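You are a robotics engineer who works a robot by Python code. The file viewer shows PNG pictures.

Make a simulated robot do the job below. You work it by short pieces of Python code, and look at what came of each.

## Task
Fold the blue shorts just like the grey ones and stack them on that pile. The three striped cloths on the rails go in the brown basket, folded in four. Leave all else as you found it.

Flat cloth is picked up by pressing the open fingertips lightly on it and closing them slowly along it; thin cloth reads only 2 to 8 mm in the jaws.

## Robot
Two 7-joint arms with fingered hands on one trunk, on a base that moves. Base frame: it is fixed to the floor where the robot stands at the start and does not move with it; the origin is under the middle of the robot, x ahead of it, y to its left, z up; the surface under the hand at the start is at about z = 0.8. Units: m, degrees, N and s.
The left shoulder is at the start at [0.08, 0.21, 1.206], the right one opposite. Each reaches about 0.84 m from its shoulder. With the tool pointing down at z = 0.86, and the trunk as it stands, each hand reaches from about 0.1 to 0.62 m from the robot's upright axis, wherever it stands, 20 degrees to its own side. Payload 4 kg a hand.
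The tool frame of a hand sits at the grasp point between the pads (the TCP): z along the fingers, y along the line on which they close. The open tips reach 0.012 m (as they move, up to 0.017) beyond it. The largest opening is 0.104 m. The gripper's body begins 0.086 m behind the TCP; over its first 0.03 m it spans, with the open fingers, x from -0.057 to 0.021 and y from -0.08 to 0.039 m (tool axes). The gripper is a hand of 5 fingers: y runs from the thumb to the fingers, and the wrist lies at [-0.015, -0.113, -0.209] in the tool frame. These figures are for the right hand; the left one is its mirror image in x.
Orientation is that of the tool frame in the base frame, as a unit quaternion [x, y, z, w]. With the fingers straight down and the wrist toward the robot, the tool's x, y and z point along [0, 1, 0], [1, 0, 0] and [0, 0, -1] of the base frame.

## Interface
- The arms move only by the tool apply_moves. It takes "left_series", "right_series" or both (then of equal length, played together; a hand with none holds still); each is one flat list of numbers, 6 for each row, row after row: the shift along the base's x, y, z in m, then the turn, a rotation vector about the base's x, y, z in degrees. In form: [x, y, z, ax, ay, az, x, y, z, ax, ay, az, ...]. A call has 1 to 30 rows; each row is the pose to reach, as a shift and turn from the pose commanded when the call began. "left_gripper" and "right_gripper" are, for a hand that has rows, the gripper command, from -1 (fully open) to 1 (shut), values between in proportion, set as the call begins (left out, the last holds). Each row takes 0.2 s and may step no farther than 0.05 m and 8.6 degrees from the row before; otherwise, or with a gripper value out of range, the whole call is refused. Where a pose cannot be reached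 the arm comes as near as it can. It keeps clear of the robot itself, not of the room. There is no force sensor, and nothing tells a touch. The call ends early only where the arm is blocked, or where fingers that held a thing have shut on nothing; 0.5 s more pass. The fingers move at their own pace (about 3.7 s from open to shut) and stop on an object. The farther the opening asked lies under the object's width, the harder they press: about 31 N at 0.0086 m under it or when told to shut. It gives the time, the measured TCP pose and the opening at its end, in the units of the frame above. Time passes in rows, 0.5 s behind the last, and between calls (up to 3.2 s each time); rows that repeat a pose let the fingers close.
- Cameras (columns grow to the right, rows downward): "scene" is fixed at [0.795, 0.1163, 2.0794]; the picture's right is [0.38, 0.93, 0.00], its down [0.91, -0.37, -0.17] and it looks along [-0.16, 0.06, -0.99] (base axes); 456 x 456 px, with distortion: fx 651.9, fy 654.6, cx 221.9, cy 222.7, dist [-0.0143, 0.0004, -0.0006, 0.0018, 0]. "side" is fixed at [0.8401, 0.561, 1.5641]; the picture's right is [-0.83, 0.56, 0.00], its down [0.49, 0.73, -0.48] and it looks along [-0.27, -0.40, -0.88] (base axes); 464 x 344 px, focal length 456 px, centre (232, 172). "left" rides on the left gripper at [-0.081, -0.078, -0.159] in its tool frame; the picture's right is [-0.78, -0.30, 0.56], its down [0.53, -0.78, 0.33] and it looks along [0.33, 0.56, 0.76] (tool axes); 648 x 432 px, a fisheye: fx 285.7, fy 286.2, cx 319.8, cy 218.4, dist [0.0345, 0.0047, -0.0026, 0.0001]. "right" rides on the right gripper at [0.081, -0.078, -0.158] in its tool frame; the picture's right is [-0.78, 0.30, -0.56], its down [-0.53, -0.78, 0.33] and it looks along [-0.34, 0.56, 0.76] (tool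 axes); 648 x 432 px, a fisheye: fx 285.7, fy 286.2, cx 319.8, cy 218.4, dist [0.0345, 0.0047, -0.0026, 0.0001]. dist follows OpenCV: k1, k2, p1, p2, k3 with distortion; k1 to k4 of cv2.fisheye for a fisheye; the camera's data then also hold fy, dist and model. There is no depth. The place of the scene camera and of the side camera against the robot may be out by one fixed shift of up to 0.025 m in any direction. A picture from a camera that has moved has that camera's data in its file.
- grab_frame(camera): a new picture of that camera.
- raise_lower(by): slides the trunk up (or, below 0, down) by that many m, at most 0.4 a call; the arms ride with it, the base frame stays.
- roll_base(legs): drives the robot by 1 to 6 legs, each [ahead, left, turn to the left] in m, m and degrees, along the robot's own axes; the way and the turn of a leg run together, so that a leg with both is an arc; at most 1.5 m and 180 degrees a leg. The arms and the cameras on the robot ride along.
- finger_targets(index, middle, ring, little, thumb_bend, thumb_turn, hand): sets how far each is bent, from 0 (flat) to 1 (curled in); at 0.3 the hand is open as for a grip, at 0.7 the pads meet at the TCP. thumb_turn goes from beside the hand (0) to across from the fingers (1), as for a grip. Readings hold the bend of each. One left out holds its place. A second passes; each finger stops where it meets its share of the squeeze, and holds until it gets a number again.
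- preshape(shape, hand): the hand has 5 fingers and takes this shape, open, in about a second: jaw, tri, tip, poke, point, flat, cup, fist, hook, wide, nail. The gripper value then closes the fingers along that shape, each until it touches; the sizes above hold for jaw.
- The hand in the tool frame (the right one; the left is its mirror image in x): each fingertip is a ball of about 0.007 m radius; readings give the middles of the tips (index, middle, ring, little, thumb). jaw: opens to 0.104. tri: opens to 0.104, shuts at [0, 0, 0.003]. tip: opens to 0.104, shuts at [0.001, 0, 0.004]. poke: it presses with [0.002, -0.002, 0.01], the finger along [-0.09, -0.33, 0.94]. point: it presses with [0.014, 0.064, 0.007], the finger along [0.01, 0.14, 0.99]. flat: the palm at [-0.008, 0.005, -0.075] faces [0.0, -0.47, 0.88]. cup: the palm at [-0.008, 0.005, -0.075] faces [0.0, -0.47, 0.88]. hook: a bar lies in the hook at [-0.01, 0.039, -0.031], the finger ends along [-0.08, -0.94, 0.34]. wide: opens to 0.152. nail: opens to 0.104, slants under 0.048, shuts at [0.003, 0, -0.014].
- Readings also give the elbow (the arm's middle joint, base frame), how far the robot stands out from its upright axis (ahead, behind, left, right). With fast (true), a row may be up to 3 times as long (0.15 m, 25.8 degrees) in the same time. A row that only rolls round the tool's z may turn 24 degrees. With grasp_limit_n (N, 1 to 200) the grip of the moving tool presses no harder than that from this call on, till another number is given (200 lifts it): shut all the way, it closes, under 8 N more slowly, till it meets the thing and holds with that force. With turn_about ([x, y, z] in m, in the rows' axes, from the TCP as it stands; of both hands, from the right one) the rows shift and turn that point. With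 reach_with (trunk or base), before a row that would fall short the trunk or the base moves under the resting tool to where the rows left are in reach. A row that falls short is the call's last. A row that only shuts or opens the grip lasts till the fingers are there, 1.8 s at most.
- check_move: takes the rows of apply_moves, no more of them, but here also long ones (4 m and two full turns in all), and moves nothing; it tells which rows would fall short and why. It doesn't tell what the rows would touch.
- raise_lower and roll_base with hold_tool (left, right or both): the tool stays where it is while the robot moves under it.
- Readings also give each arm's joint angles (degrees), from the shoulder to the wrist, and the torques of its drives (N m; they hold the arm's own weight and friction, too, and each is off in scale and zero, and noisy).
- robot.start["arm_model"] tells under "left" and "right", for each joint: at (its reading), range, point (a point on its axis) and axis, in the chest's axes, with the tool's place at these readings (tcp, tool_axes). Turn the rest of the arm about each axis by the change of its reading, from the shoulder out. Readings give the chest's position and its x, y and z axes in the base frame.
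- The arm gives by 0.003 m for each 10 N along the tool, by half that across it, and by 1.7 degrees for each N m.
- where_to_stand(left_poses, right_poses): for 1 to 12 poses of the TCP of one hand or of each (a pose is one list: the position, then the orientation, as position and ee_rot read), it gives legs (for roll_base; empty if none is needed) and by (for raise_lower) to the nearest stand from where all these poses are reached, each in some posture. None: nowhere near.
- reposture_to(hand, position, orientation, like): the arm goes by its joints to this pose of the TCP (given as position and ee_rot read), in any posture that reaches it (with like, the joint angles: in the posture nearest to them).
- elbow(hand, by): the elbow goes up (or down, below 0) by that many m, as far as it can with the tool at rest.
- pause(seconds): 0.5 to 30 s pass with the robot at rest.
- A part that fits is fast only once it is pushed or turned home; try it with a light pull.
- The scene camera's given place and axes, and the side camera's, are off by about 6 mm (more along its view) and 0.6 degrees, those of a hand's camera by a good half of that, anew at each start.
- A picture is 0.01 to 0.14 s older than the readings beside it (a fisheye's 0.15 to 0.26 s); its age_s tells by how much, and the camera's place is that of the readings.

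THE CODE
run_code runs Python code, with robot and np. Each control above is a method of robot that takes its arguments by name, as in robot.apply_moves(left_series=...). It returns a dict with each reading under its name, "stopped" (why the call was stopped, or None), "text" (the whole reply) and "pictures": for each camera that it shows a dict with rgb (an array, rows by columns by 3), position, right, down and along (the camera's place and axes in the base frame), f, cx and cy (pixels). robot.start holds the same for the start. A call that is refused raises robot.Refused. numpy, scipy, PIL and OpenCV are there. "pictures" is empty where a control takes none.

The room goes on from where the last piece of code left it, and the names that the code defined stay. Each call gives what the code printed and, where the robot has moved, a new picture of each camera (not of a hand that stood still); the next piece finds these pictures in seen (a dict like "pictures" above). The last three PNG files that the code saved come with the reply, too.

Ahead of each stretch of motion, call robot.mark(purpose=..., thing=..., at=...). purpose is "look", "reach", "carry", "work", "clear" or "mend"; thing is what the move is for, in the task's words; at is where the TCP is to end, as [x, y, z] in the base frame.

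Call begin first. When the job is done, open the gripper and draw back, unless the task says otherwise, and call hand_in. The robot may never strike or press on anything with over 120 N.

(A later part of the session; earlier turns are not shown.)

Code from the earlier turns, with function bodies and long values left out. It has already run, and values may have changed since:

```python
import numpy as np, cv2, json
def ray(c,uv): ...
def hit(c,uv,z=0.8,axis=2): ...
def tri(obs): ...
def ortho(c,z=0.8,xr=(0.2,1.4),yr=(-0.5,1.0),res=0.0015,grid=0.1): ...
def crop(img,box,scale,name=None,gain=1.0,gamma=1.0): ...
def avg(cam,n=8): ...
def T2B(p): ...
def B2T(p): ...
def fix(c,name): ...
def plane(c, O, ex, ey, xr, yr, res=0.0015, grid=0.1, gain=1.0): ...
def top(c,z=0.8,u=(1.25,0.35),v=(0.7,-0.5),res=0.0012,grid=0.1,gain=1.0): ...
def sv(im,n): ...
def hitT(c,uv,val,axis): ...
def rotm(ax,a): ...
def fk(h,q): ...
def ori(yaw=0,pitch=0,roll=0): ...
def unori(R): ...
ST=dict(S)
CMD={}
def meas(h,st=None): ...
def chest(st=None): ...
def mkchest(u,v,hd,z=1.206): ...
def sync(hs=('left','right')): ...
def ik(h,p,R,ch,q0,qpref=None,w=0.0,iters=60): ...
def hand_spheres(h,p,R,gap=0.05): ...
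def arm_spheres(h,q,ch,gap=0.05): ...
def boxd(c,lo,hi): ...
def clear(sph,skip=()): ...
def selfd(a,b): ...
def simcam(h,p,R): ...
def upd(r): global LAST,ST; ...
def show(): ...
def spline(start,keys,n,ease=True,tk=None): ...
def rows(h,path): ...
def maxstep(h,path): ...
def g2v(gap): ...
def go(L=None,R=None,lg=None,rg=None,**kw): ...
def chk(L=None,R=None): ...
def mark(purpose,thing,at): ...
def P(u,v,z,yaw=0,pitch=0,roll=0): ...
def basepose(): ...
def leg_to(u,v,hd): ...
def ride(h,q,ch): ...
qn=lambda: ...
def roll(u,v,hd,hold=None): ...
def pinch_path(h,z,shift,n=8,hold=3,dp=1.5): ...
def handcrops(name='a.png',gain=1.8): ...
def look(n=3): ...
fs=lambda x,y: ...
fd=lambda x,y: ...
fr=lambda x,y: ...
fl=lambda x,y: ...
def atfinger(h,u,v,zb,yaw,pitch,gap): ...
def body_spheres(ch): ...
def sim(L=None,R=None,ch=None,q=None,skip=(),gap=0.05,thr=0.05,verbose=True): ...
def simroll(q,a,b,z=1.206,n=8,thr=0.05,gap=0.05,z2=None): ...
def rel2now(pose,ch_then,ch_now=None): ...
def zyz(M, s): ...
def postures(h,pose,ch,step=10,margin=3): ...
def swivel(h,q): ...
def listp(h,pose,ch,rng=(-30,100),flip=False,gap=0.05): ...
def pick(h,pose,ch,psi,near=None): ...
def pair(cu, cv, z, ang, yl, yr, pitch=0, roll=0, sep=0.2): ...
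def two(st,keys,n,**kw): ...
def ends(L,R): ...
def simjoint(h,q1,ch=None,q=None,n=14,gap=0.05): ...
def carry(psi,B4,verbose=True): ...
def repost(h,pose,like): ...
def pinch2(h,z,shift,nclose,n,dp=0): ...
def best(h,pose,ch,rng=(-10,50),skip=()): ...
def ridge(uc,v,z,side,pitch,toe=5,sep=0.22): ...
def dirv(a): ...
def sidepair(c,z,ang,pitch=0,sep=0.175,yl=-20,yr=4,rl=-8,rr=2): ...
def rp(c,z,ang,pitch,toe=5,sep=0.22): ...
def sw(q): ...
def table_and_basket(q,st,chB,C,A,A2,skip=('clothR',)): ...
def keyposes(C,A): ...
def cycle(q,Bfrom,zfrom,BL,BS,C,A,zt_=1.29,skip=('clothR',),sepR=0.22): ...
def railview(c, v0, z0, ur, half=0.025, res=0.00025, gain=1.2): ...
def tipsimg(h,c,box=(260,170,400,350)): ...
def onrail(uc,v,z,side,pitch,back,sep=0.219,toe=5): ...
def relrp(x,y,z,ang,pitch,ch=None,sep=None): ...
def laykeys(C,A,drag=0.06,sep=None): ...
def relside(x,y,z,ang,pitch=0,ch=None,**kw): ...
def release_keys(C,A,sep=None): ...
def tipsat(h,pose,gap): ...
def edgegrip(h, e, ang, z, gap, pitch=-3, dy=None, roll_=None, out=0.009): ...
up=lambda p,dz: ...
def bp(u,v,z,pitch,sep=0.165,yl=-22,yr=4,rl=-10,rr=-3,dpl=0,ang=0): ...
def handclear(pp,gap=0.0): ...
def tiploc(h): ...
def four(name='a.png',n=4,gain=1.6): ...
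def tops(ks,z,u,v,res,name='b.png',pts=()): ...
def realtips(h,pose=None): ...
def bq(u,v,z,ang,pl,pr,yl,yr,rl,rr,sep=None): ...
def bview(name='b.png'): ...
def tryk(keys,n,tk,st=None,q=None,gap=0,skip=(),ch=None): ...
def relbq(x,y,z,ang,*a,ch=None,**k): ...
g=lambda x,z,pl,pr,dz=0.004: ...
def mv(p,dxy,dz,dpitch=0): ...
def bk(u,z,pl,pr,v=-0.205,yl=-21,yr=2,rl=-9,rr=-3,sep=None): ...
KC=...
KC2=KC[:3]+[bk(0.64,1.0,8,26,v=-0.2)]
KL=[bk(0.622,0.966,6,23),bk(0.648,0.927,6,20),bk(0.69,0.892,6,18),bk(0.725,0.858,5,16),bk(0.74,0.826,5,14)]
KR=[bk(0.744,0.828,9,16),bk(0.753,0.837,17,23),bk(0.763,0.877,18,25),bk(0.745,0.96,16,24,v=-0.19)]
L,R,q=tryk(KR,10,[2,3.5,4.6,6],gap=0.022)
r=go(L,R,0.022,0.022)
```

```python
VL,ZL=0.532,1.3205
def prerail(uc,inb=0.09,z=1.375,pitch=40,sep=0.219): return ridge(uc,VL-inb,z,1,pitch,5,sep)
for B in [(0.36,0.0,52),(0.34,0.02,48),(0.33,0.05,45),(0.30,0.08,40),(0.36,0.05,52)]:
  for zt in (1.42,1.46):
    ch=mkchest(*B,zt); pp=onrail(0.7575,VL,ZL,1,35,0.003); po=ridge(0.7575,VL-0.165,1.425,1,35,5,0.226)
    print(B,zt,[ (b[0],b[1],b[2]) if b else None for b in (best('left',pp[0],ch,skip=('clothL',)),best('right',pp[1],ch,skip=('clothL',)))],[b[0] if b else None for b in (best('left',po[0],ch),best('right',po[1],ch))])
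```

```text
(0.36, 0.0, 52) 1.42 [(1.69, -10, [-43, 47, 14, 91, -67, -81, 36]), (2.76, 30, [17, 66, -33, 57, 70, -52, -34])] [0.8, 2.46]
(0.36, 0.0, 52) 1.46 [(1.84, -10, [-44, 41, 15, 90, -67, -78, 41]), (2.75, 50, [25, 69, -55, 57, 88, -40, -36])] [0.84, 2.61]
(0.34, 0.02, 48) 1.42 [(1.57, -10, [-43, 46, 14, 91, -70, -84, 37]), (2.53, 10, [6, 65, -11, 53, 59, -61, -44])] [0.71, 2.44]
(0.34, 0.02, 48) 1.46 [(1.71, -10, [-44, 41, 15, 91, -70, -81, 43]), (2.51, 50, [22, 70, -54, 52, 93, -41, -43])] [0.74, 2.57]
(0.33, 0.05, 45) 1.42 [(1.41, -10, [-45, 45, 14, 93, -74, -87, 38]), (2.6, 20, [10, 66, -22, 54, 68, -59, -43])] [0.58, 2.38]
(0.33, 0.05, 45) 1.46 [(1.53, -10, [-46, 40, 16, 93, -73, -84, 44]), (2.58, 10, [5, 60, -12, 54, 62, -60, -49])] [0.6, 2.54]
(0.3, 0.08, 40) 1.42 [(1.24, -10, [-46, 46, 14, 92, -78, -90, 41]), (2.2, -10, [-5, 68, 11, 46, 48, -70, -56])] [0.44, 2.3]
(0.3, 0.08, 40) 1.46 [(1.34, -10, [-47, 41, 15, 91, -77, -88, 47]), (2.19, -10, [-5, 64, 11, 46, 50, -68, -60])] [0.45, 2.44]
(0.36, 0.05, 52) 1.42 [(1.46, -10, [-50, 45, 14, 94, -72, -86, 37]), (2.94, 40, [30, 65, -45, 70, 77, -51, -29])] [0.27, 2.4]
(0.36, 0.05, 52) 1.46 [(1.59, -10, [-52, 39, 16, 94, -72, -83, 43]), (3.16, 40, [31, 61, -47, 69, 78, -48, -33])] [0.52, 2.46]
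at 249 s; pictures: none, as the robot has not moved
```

```python
BG=(0.35,-0.005,50); ZT=1.45; UG=0.7575
chG=mkchest(*BG,ZT); chN=chest()
pre=[rel2now(p,chG,chN) for p in prerail(UG,0.10,1.372)]
print([(p[0].round(3),unori(p[1]).round()) for p in pre])
k1=(P(0.76,0.02,1.08,0,26,-5),P(0.77,-0.17,1.08,18,30,-2))
L,R,q=tryk([k1,tuple(pre)],14,[1,2.1],gap=0.035); print(sw(q)); chk(L,R)
B0=(0.236,0.153,0.1)
simroll(q,B0,B0,z=1.29,z2=ZT,n=3); _,st=simroll(q,B0,BG,z=ZT,n=12,thr=0.08)
pp=onrail(UG,VL,ZL,1,35,0.003); ab=onrail(UG,VL,ZL,1,35,0.035)
L2,R2,q2=tryk([ab,pp],8,[1,1.6],st,q,gap=0.035,skip=('clothL',),ch=chG); print(sw(q2))
L3,R3,q3=tryk([onrail(UG,VL,ZL,1,35,0.05),ridge(UG,VL-0.13,1.425,1,35,5,0.226)],8,[1,2.5],ends(L2,R2),q2,skip=('clothL',),ch=chG); print(sw(q3))
```

```text
[(array([0.762, 0.206, 1.21 ]), array([35., 40.,  0.])), (array([0.903, 0.038, 1.21 ]), array([45., 40.,  0.]))]
(np.float64(0.046), np.float64(8.7)) (np.float64(0.0526), np.float64(6.5))
ikerr {'left': 0, 'right': 0} j6 {'left': 101, 'right': 83} self (0.022, 'cam', 'cam', 9) body (0.128, 'wrist', 'chest', 'left', 9)
  near {}
   left [ -36.   45.  -14.   95.  -68. -101.   43.] elbow [0.476 0.251 1.062]
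   right [  4.  53.   8.  76.  52. -75. -44.] elbow [ 0.543 -0.073  1.095]
{'left': 10, 'right': -6}
check: every row is in reach
roll near {} {'left': (array([0.762, 0.207, 1.372]), array([35., 40.,  0.])), 'right': (array([0.903, 0.039, 1.372]), array([45., 40., -0.]))}
roll near {('left', 'clothL'): (0.068, 'tip', 12), ('left', 'railL'): (0.079, 'tip', 12), ('right', 'railL'): (0.079, 'tip', 12), ('right', 'clothL'): (0.068, 'tip', 12)} {'left': (array([0.648, 0.432, 1.372]), array([85., 40.,  0.])), 'right': (array([0.867, 0.432, 1.372]), array([95., 40., -0.]))}
ikerr {'left': 0, 'right': 0} j6 {'left': 100, 'right': 74} self (0.03, 'cam', 'cam', 6) body (0.144, 'fore', 'chest', 'left', 0)
  near {('left', 'railL'): (-0.004, 'tip', 7), ('right', 'railL'): (-0.004, 'tip', 7), ('left', 'wallL'): (0.034, 'tip', 7), ('right', 'wallL'): (0.034, 'tip', 7)}
   left [-26.  42.  -7.  90. -57. -88.  45.] elbow [0.41  0.267 1.215]
   right [ -2.  62.   4.  51.  48. -62. -50.] elbow [0.72  0.121 1.294]
{'left': 5, 'right': -4}
ikerr {'left': 0, 'right': 0} j6 {'left': 110, 'right': 86} self (0.03, 'cam', 'cam', 0) body (0.108, 'wrist', 'chest', 'left', 7)
  near {('left', 'wallL'): (0.046, 'fing', 0), ('left', 'railL'): (-0.009, 'tip', 0), ('right', 'wallL'): (0.046, 'fing', 0), ('right', 'railL'): (-0.009, 'tip', 0)}
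   left [ -40.   56.  -13.   94.  -67. -111.   34.] elbow [0.474 0.237 1.268]
   right [  8.  62.   6.  77.  49. -86. -36.] elbow [0.749 0.093 1.293]
{'left': 11, 'right': -6}
at 249 s; pictures: scene, side
```

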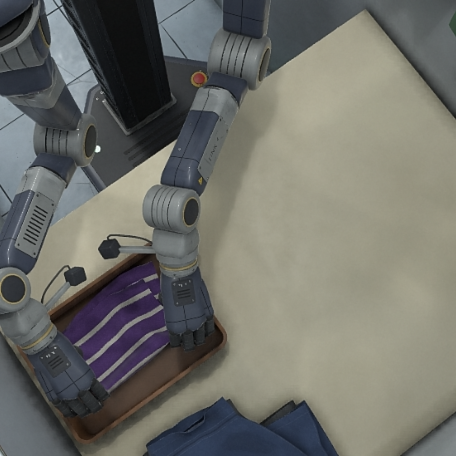

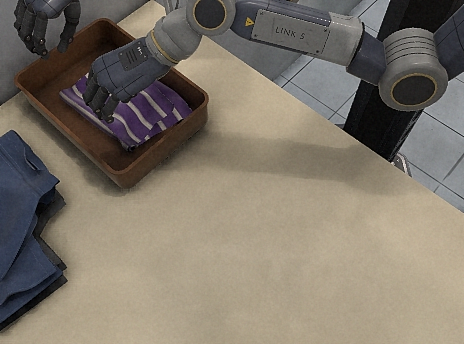

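```python
L,R=two(CMD,[k1,tuple(pre)],16,tk=[1,2.1]); print(maxstep('left',L),maxstep('right',R))
mark('reach','green striped cloth',[0.648,0.53,1.32])
r=go(L,R,0.035,0.035); print(r['stopped']); show()
camsA=look(6)
ims=[plane(camsA[k],[0,VL-0.006,0],[1,0,0],[0,0,1],(0.22,0.98),(1.36,1.04),0.0006,0.05,1.6) for k in('left','right')]
sv(np.vstack(ims),'a.png')
sv(np.hstack([top(camsA[k],0.812,(0.85,0.55),(0,-0.4),0.0006,0.05,1.3) for k in('scene','side')]),'b.png')
```

```text
(np.float64(0.0403), np.float64(7.6)) (np.float64(0.0458), np.float64(5.7))
None
left p [0.7612 0.2051 1.2116] ypr [34.9 40.1  0.1] err [-0.0012 -0.001   0.0011] gap 0.0357 elbow [0.475 0.251 1.062] q [-36.6, 44.6, -14.4, 95.7, -68.6, -101.7, 42.7]
right p [0.9028 0.0378 1.2102] ypr [45.  40.2  0.6] err [-0.0006 -0.0006  0.0002] gap 0.035 elbow [ 0.541 -0.073  1.094] q [5.1, 53.2, 7.3, 76.4, 52.6, -75.9, -43.4]
chest [0.237 0.153 1.29 ] hd 0.1 t 253.0 out [0.72, 0.27, 0.3, 0.34]
at 253 s; pictures: scene, right, left, side, a.png, b.png
```

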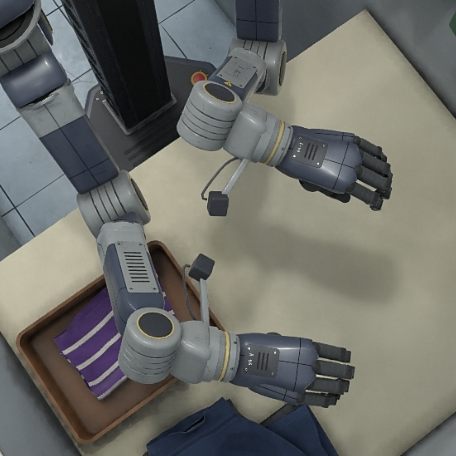

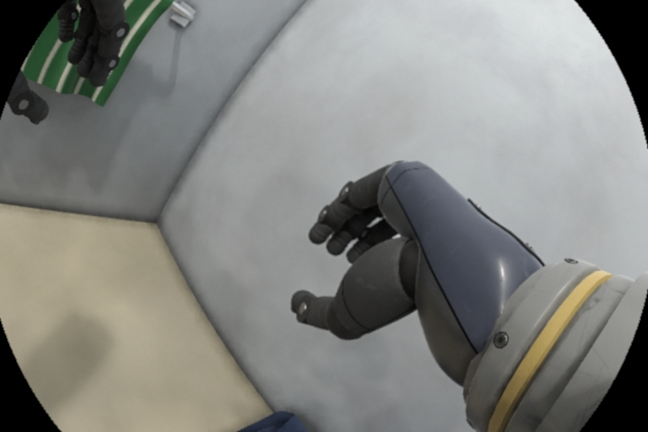

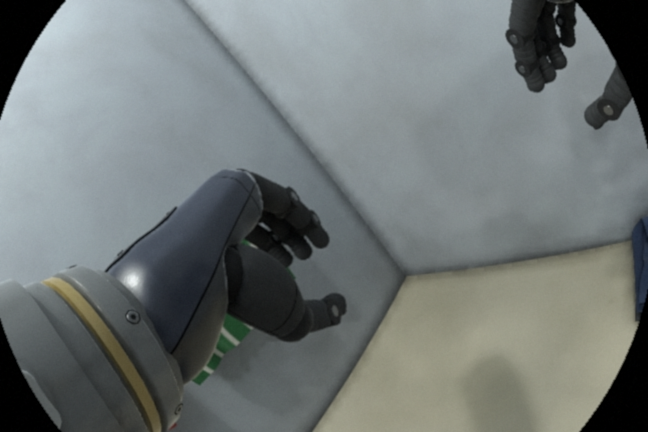

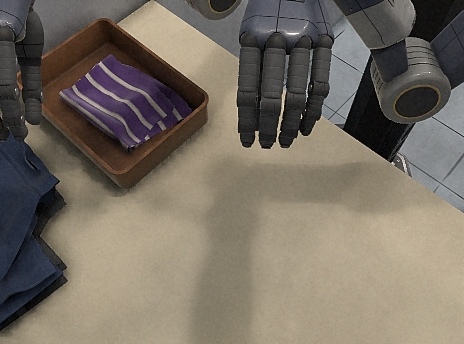

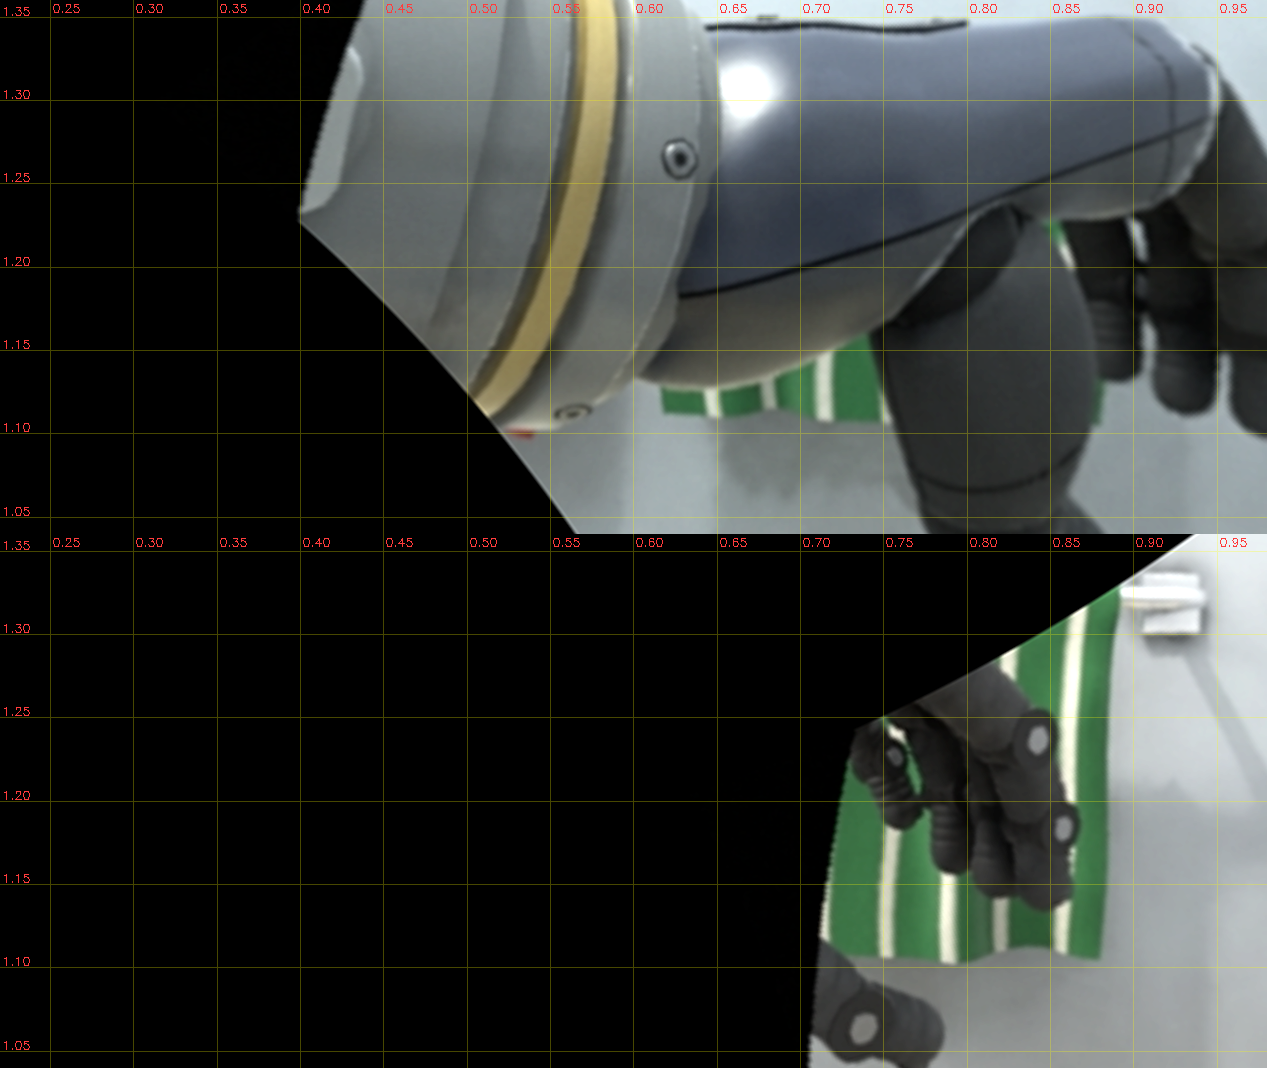

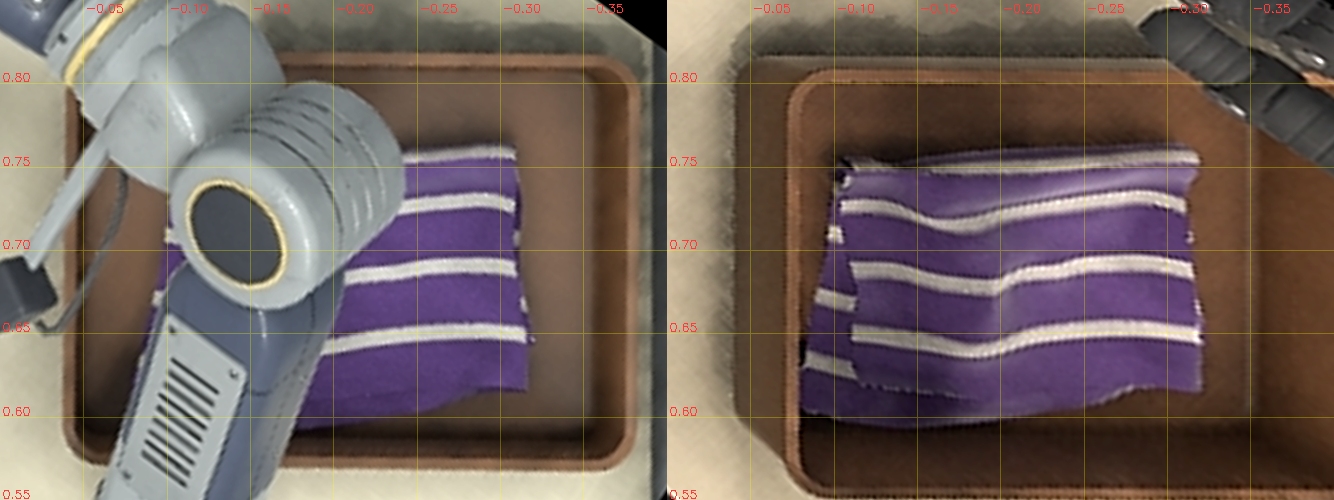

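```python
r=upd(robot.raise_lower(by=0.16)); sync(); print(r['stopped'])
r=roll(*BG); print(r['stopped']); show()
cams=look(6)
ims=[plane(cams[k],[0,VL-0.006,0],[1,0,0],[0,0,1],(0.52,0.98),(1.37,1.04),0.0006,0.05,1.4) for k in('left','right')]
sv(np.hstack(ims),'a.png')
```

```text
None
None
left p [0.6524 0.4312 1.3719] ypr [84.4 40.1  0.2] err [0. 0. 0.] gap 0.0357 elbow [0.432 0.244 1.222] q [-36.3, 44.7, -14.7, 95.9, -68.4, -101.9, 42.6]
right p [0.8715 0.4304 1.3709] ypr [94.6 40.2  0.5] err [0. 0. 0.] gap 0.035 elbow [0.722 0.084 1.253] q [5.1, 53.2, 7.2, 76.7, 52.5, -76.0, -43.1]
chest [ 3.530e-01 -1.000e-03  1.449e+00] hd 49.7 t 258.1 out [0.72, 0.27, 0.3, 0.34]
at 258 s; pictures: scene, right, left, side, a.png
```

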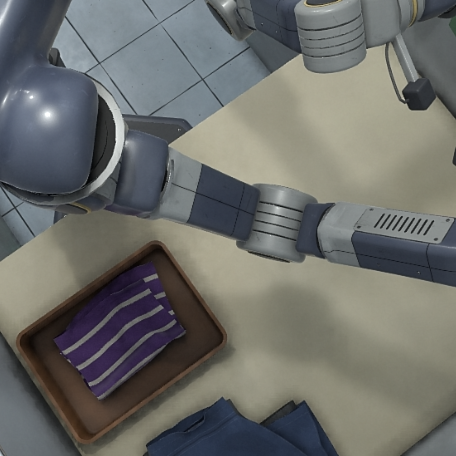

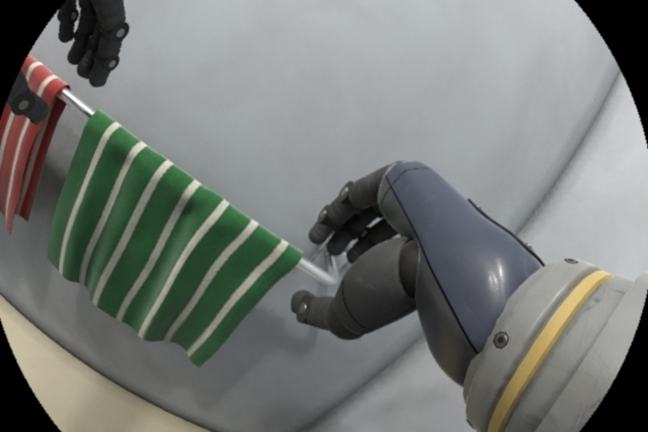

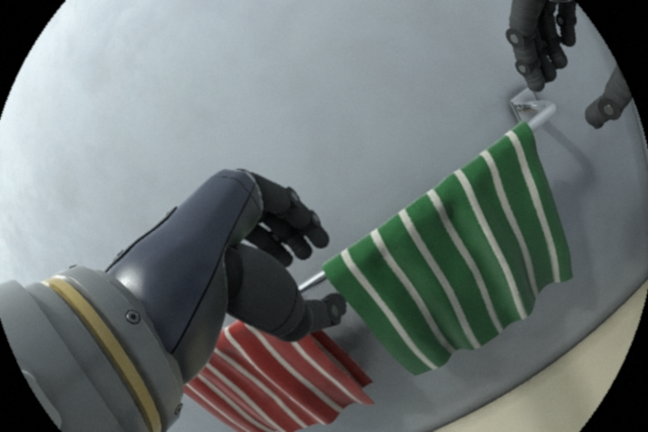

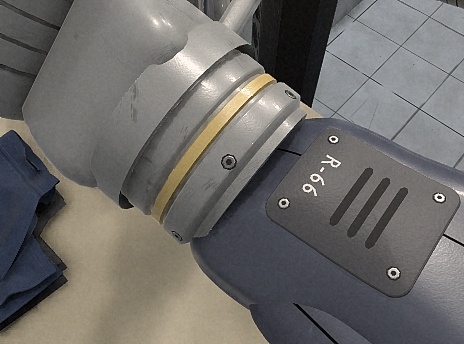

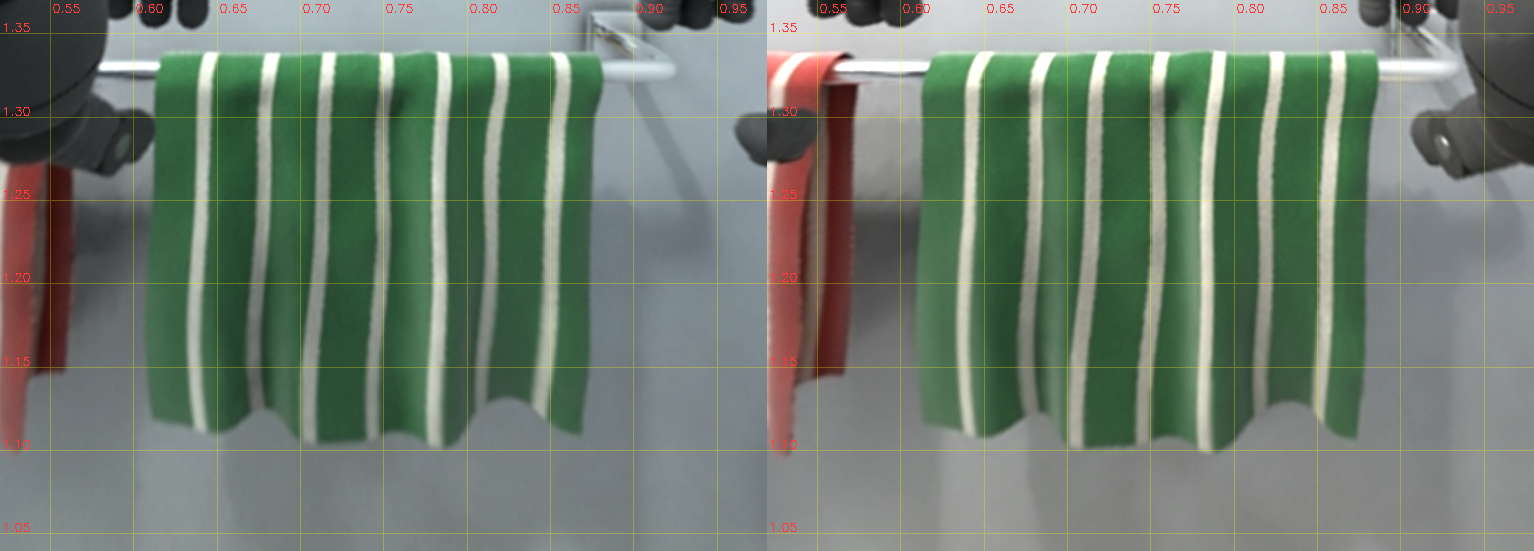

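```python
out=[]
for nm,c,ur in [('Aright',camsA['right'],(0.87,0.96)),('left',cams['left'],(0.86,0.95)),('right',cams['right'],(0.86,0.95)),('left',cams['left'],(0.55,0.64)),('right',cams['right'],(0.55,0.64))]:
    im,n,cp=railview(c,0.535,1.3225,ur,0.025,0.0003); out.append(im[:166,:300]); print(nm,n.round(3),cp.round(3))
sv(cv2.resize(np.vstack([np.hstack(out[:3]),np.hstack(out[3:]+[out[0]*0])]),None,fx=1.7,fy=1.7,interpolation=cv2.INTER_CUBIC),'a.png')
l,r_=cams['left'],cams['right']
```

```text
Aright [ 0.    -0.074  0.997] [ 0.731 -0.02   1.281]
left [0.    0.401 0.916] [0.718 0.261 1.442]
right [0.    0.401 0.916] [0.805 0.262 1.442]
left [0.    0.401 0.916] [0.718 0.261 1.442]
right [0.    0.401 0.916] [0.805 0.262 1.442]
at 258 s; pictures: a.png
```

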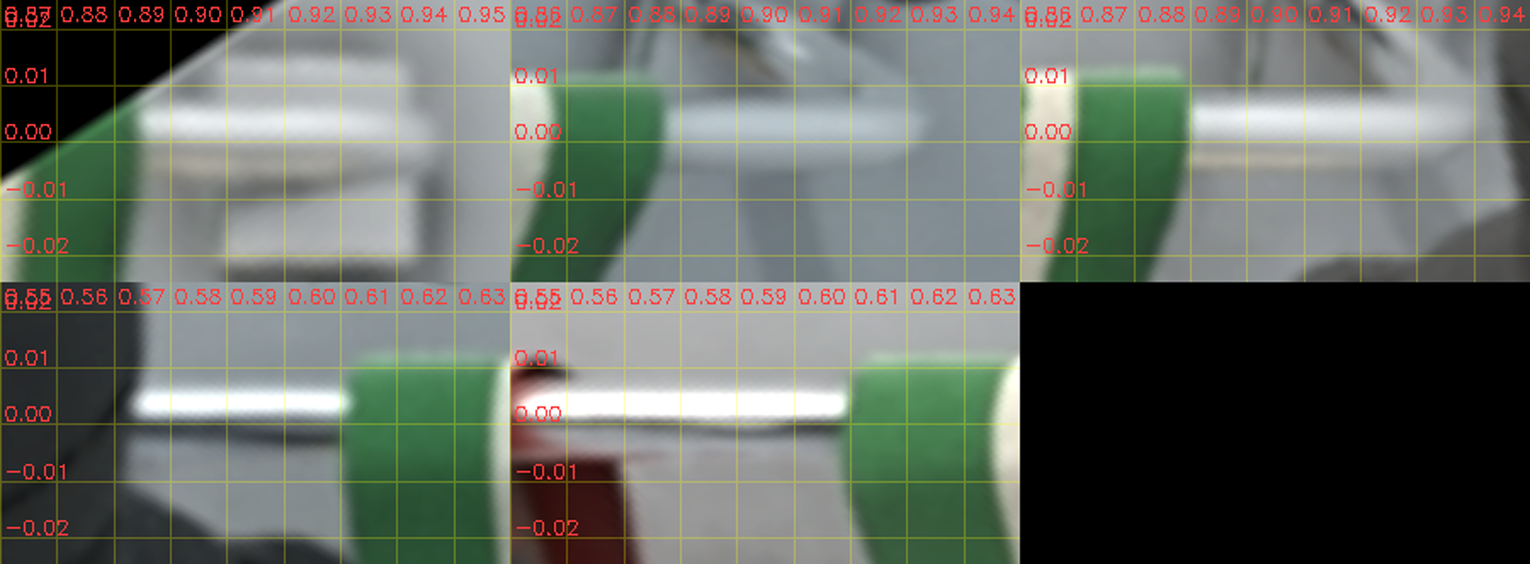

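```python
VL,ZL=0.538,1.322; UG=0.749; SG=0.221
ab=onrail(UG,VL,ZL,1,35,0.034,SG)
L,R,q=tryk([ab],5,[1],gap=0.035,skip=('clothL',))
mark('reach','green striped cloth',ab[0][0])
r=go(L,R); print(r['stopped']); show()
camsB=cams; cams=look(6)
out=[]
for nm,ur in [('left',(0.86,0.95)),('right',(0.86,0.95)),('left',(0.55,0.64)),('right',(0.55,0.64)),('left',(0.70,0.79)),('right',(0.70,0.79))]:
    im,n,cp=railview(cams[nm],VL,ZL,ur,0.025,0.0003); out.append(im[:166,:300]); print(nm,n.round(3),cp.round(3))
sv(cv2.resize(np.vstack([np.hstack(out[0::2]),np.hstack(out[1::2])]),None,fx=1.7,fy=1.7,interpolation=cv2.INTER_CUBIC),'a.png')
l,r_=cams['left'],cams['right']
ims=[plane(cams[k],[0,VL+0.003,0],[1,0,0],[0,0,1],(0.56,0.94),(1.36,1.28),0.0003,0.02,1.4) for k in('left','right')]
sv(np.vstack(ims),'b.png')
```

```text
(np.float64(0.0285), np.float64(1.6)) (np.float64(0.0285), np.float64(1.6))
ikerr {'left': 0, 'right': 0} j6 {'left': 100, 'right': 74} self (0.033, 'cam', 'cam', 0) body (0.14, 'wrist', 'chest', 'left', 0)
  near {('left', 'railL'): (0.015, 'tip', 4), ('right', 'railL'): (0.015, 'tip', 4), ('left', 'wallL'): (0.046, 'tip', 4), ('right', 'wallL'): (0.046, 'tip', 4)}
   left [-27.  44.  -7.  95. -58. -93.  40.] elbow [0.421 0.272 1.22 ]
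   right [ -1.  63.   3.  57.  47. -66. -45.] elbow [0.725 0.121 1.292]
None
left p [0.6364 0.5197 1.3491] ypr [85.1 34.8 -0.2] err [-0.0004  0.0011 -0.0008] gap 0.0357 elbow [0.419 0.272 1.22 ] q [-26.9, 44.0, -7.4, 95.0, -58.1, -93.0, 39.8]
right p [0.8608 0.5187 1.3498] ypr [95.1 34.8 -0.1] err [-0.0004  0.0002 -0.0001] gap 0.035 elbow [0.722 0.12  1.291] q [-1.1, 62.2, 2.9, 58.0, 46.5, -66.1, -44.1]
chest [0.352 0.    1.449] hd 49.6 t 260.0 out [0.78, 0.27, 0.3, 0.28]
left [0.    0.53  0.848] [0.704 0.358 1.435]
right [0.    0.533 0.846] [0.793 0.358 1.435]
left [0.    0.53  0.848] [0.704 0.358 1.435]
right [0.    0.533 0.846] [0.793 0.358 1.435]
left [0.    0.53  0.848] [0.704 0.358 1.435]
right [0.    0.533 0.846] [0.793 0.358 1.435]
at 260 s; pictures: scene, right, left, side, a.png, b.png
```

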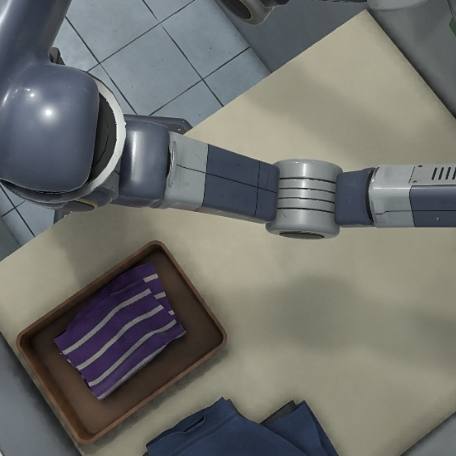

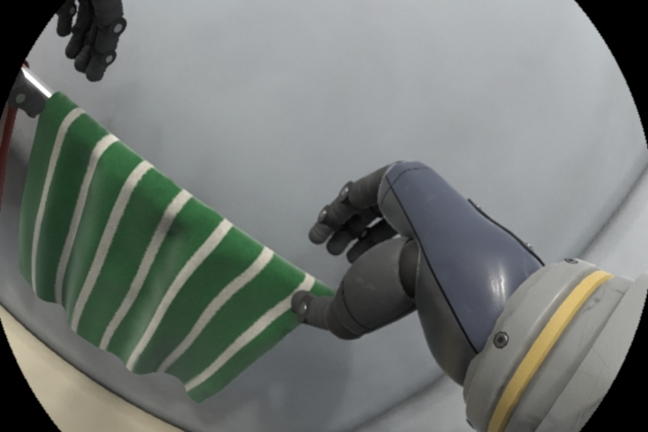

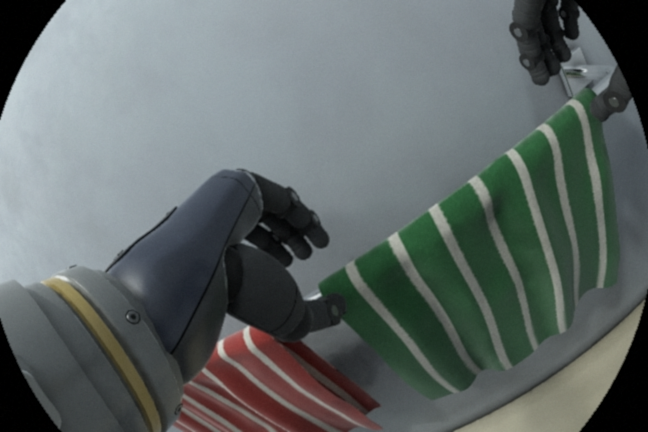

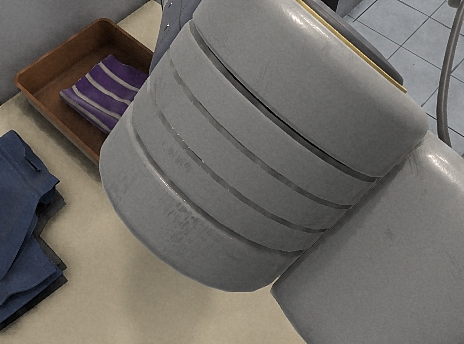

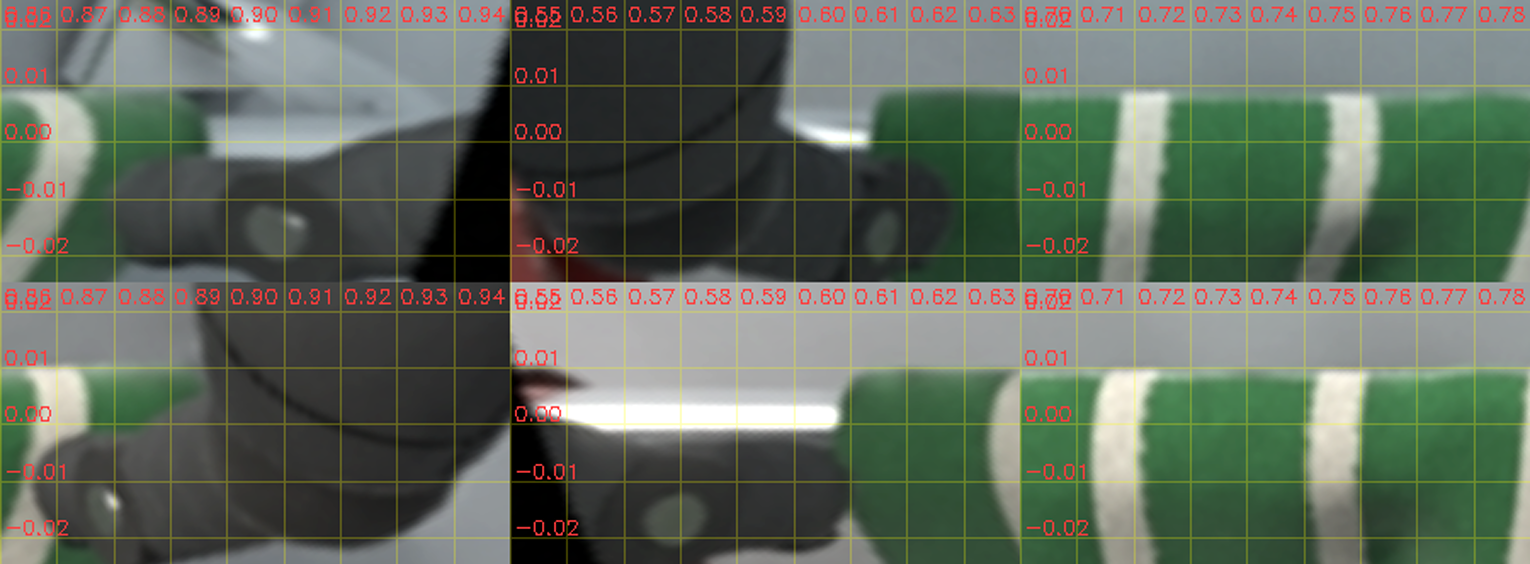

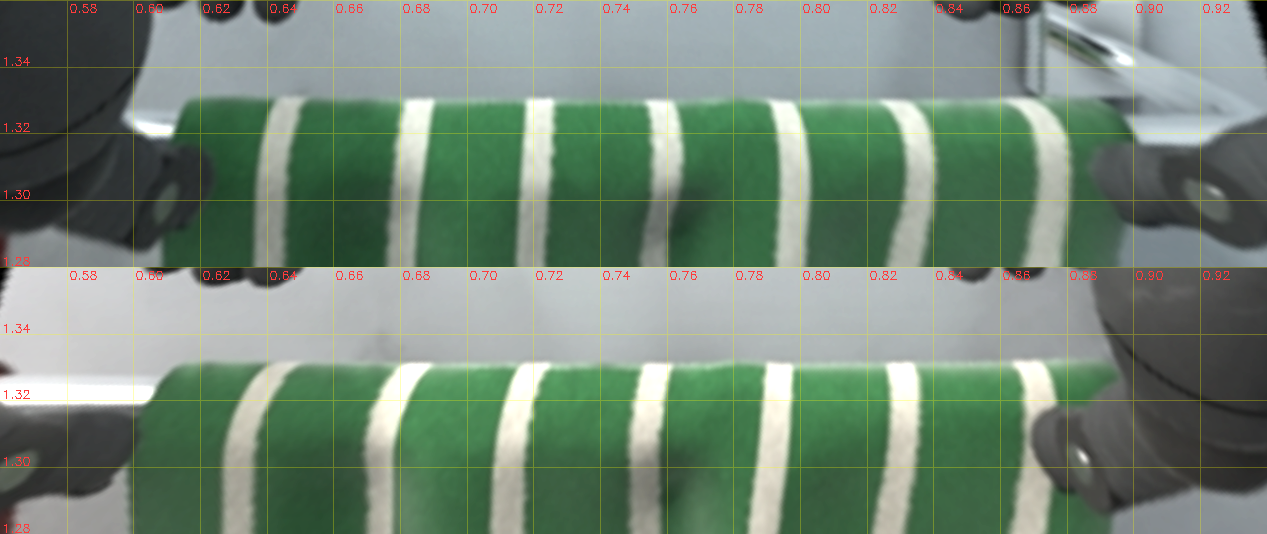

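```python
VL,ZL=0.535,1.322; UG=0.754; SG=0.224
p0=onrail(UG,VL,ZL,1,35,0.003,SG)
L,R=two(CMD,[onrail(UG,VL,ZL,1,35,0.02,SG),p0],4,tk=[1,2])
r=go(L,R); print(r['stopped']); show()
mark('work','green striped cloth',p0[0][0])
r=go([p0[0]]*2,[p0[1]]*2,0,0,grasp_limit_n=8); print(r['stopped']); show()
for h in('left','right'): print(h,ST[h+'_bend'],ST[h+'_fingertips'])
four()
```

```text
None
left p [0.6413 0.5331 1.3242] ypr [85.1 34.8 -0.2] err [-0.0006 -0.0002 -0.0003] gap 0.0357 elbow [0.407 0.271 1.211] q [-25.6, 41.4, -6.9, 92.8, -57.4, -89.2, 43.2]
right p [0.8651 0.5329 1.3246] ypr [95.  34.7 -0.2] err [-0.0011 -0.0004  0.0001] gap 0.035 elbow [0.719 0.122 1.29 ] q [-1.8, 61.9, 3.3, 52.9, 47.8, -62.2, -48.2]
chest [0.352 0.    1.449] hd 49.6 t 262.0 out [0.79, 0.27, 0.3, 0.28]
None
left p [0.64   0.5321 1.3254] ypr [85.2 34.9 -0.2] err [-0.0019 -0.0012  0.0009] gap 0.0088 elbow [0.408 0.272 1.211] q [-25.5, 41.4, -6.9, 92.6, -57.3, -89.0, 43.2]
right p [0.8651 0.5309 1.3321] ypr [95.2 35.3 -0.5] err [-0.001  -0.0024  0.0076] gap 0.0043 elbow [0.72  0.123 1.292] q [-1.7, 62.3, 3.3, 53.0, 47.9, -62.3, -48.2]
chest [ 0.351 -0.002  1.449] hd 49.6 t 264.3 out [0.78, 0.27, 0.3, 0.28]
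left [0.63, 0.64, 0.67, 0.7, 0.67, 1.0] [[-0.0063, 0.0154, 0.0045], [0.0107, 0.014, 0.0047], [0.0279, 0.0111, -0.0008], [0.0427, 0.0081, -0.0124], [0.0002, -0.0129, 0.0029]]
right [0.68, 0.7, 0.71, 0.71, 0.66, 1.0] [[0.0057, 0.0091, 0.0051], [-0.0111, 0.0086, 0.0041], [-0.0287, 0.0042, 0.0008], [-0.0428, 0.004, -0.0126], [0.0013, -0.0121, 0.0027]]
at 265 s; pictures: scene, right, left, side, a.png
```

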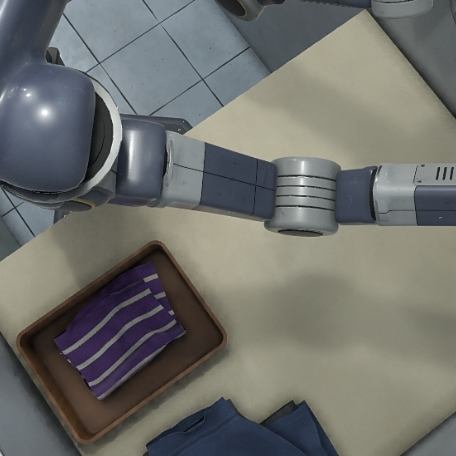

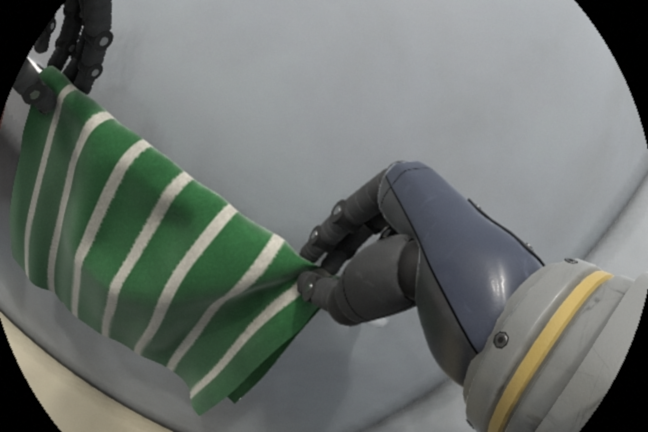

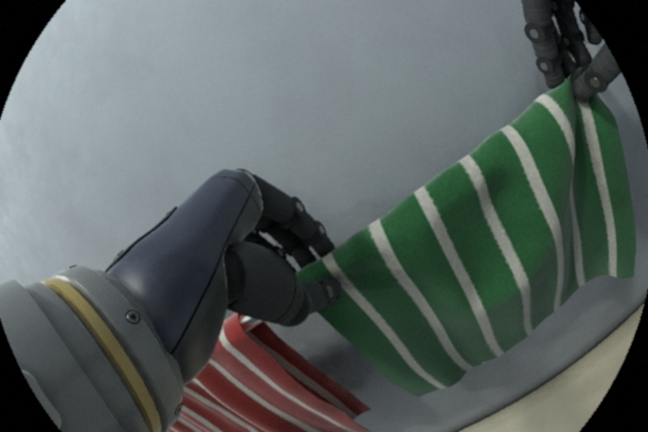

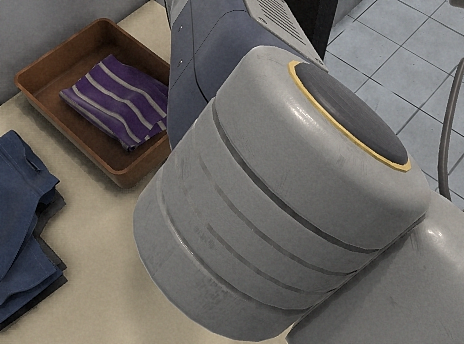

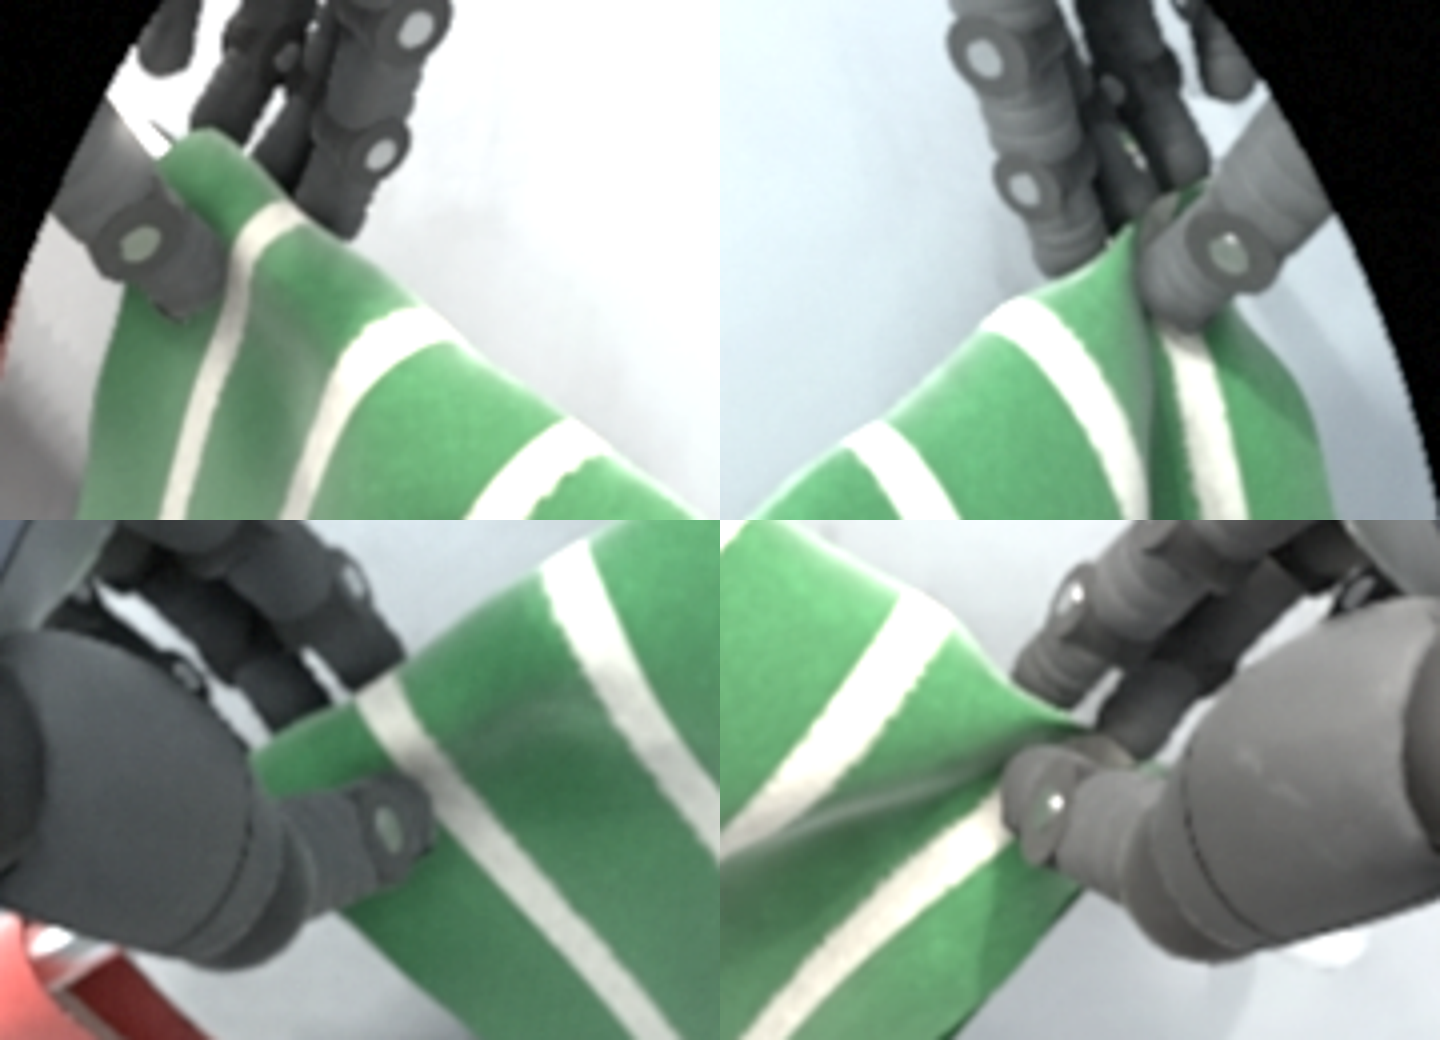

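```python
p1=onrail(UG,VL,ZL,1,35,0.019,SG)
L,R=two(CMD,[p1],5,tk=[1],ease=False)
r=go(L,R); print(r['stopped']); show()
for h in('left','right'): print(h,ST[h+'_bend'],ST[h+'_fingertips'])
four()
```

```text
None
left p [0.64   0.5229 1.3374] ypr [85.2 34.9 -0.2] err [-0.001  -0.0012 -0.0002] gap 0.0065 elbow [0.413 0.27  1.215] q [-26.6, 42.7, -7.4, 93.9, -58.0, -91.5, 41.6]
right p [0.8653 0.5236 1.3383] ypr [95.  34.8 -0.2] err [-0.0017 -0.0005  0.0007] gap 0.0025 elbow [0.722 0.12  1.291] q [-1.1, 62.1, 3.1, 55.5, 47.2, -64.5, -46.2]
chest [ 0.352 -0.     1.449] hd 49.6 t 268.0 out [0.78, 0.27, 0.3, 0.28]
left [0.67, 0.68, 0.69, 0.7, 0.68, 1.0] [[-0.0066, 0.0111, 0.0043], [0.0104, 0.0101, 0.0038], [0.0269, 0.0092, -0.0005], [0.0427, 0.0081, -0.0124], [-0.0001, -0.0047, 0.0002]]
right [0.7, 0.7, 0.71, 0.72, 0.68, 1.0] [[0.0065, 0.006, 0.0044], [-0.0105, 0.0066, 0.0028], [-0.0283, 0.0025, 0.0002], [-0.044, 0.003, -0.0132], [-0.0002, -0.0086, 0.0024]]
at 269 s; pictures: scene, right, left, side, a.png
```

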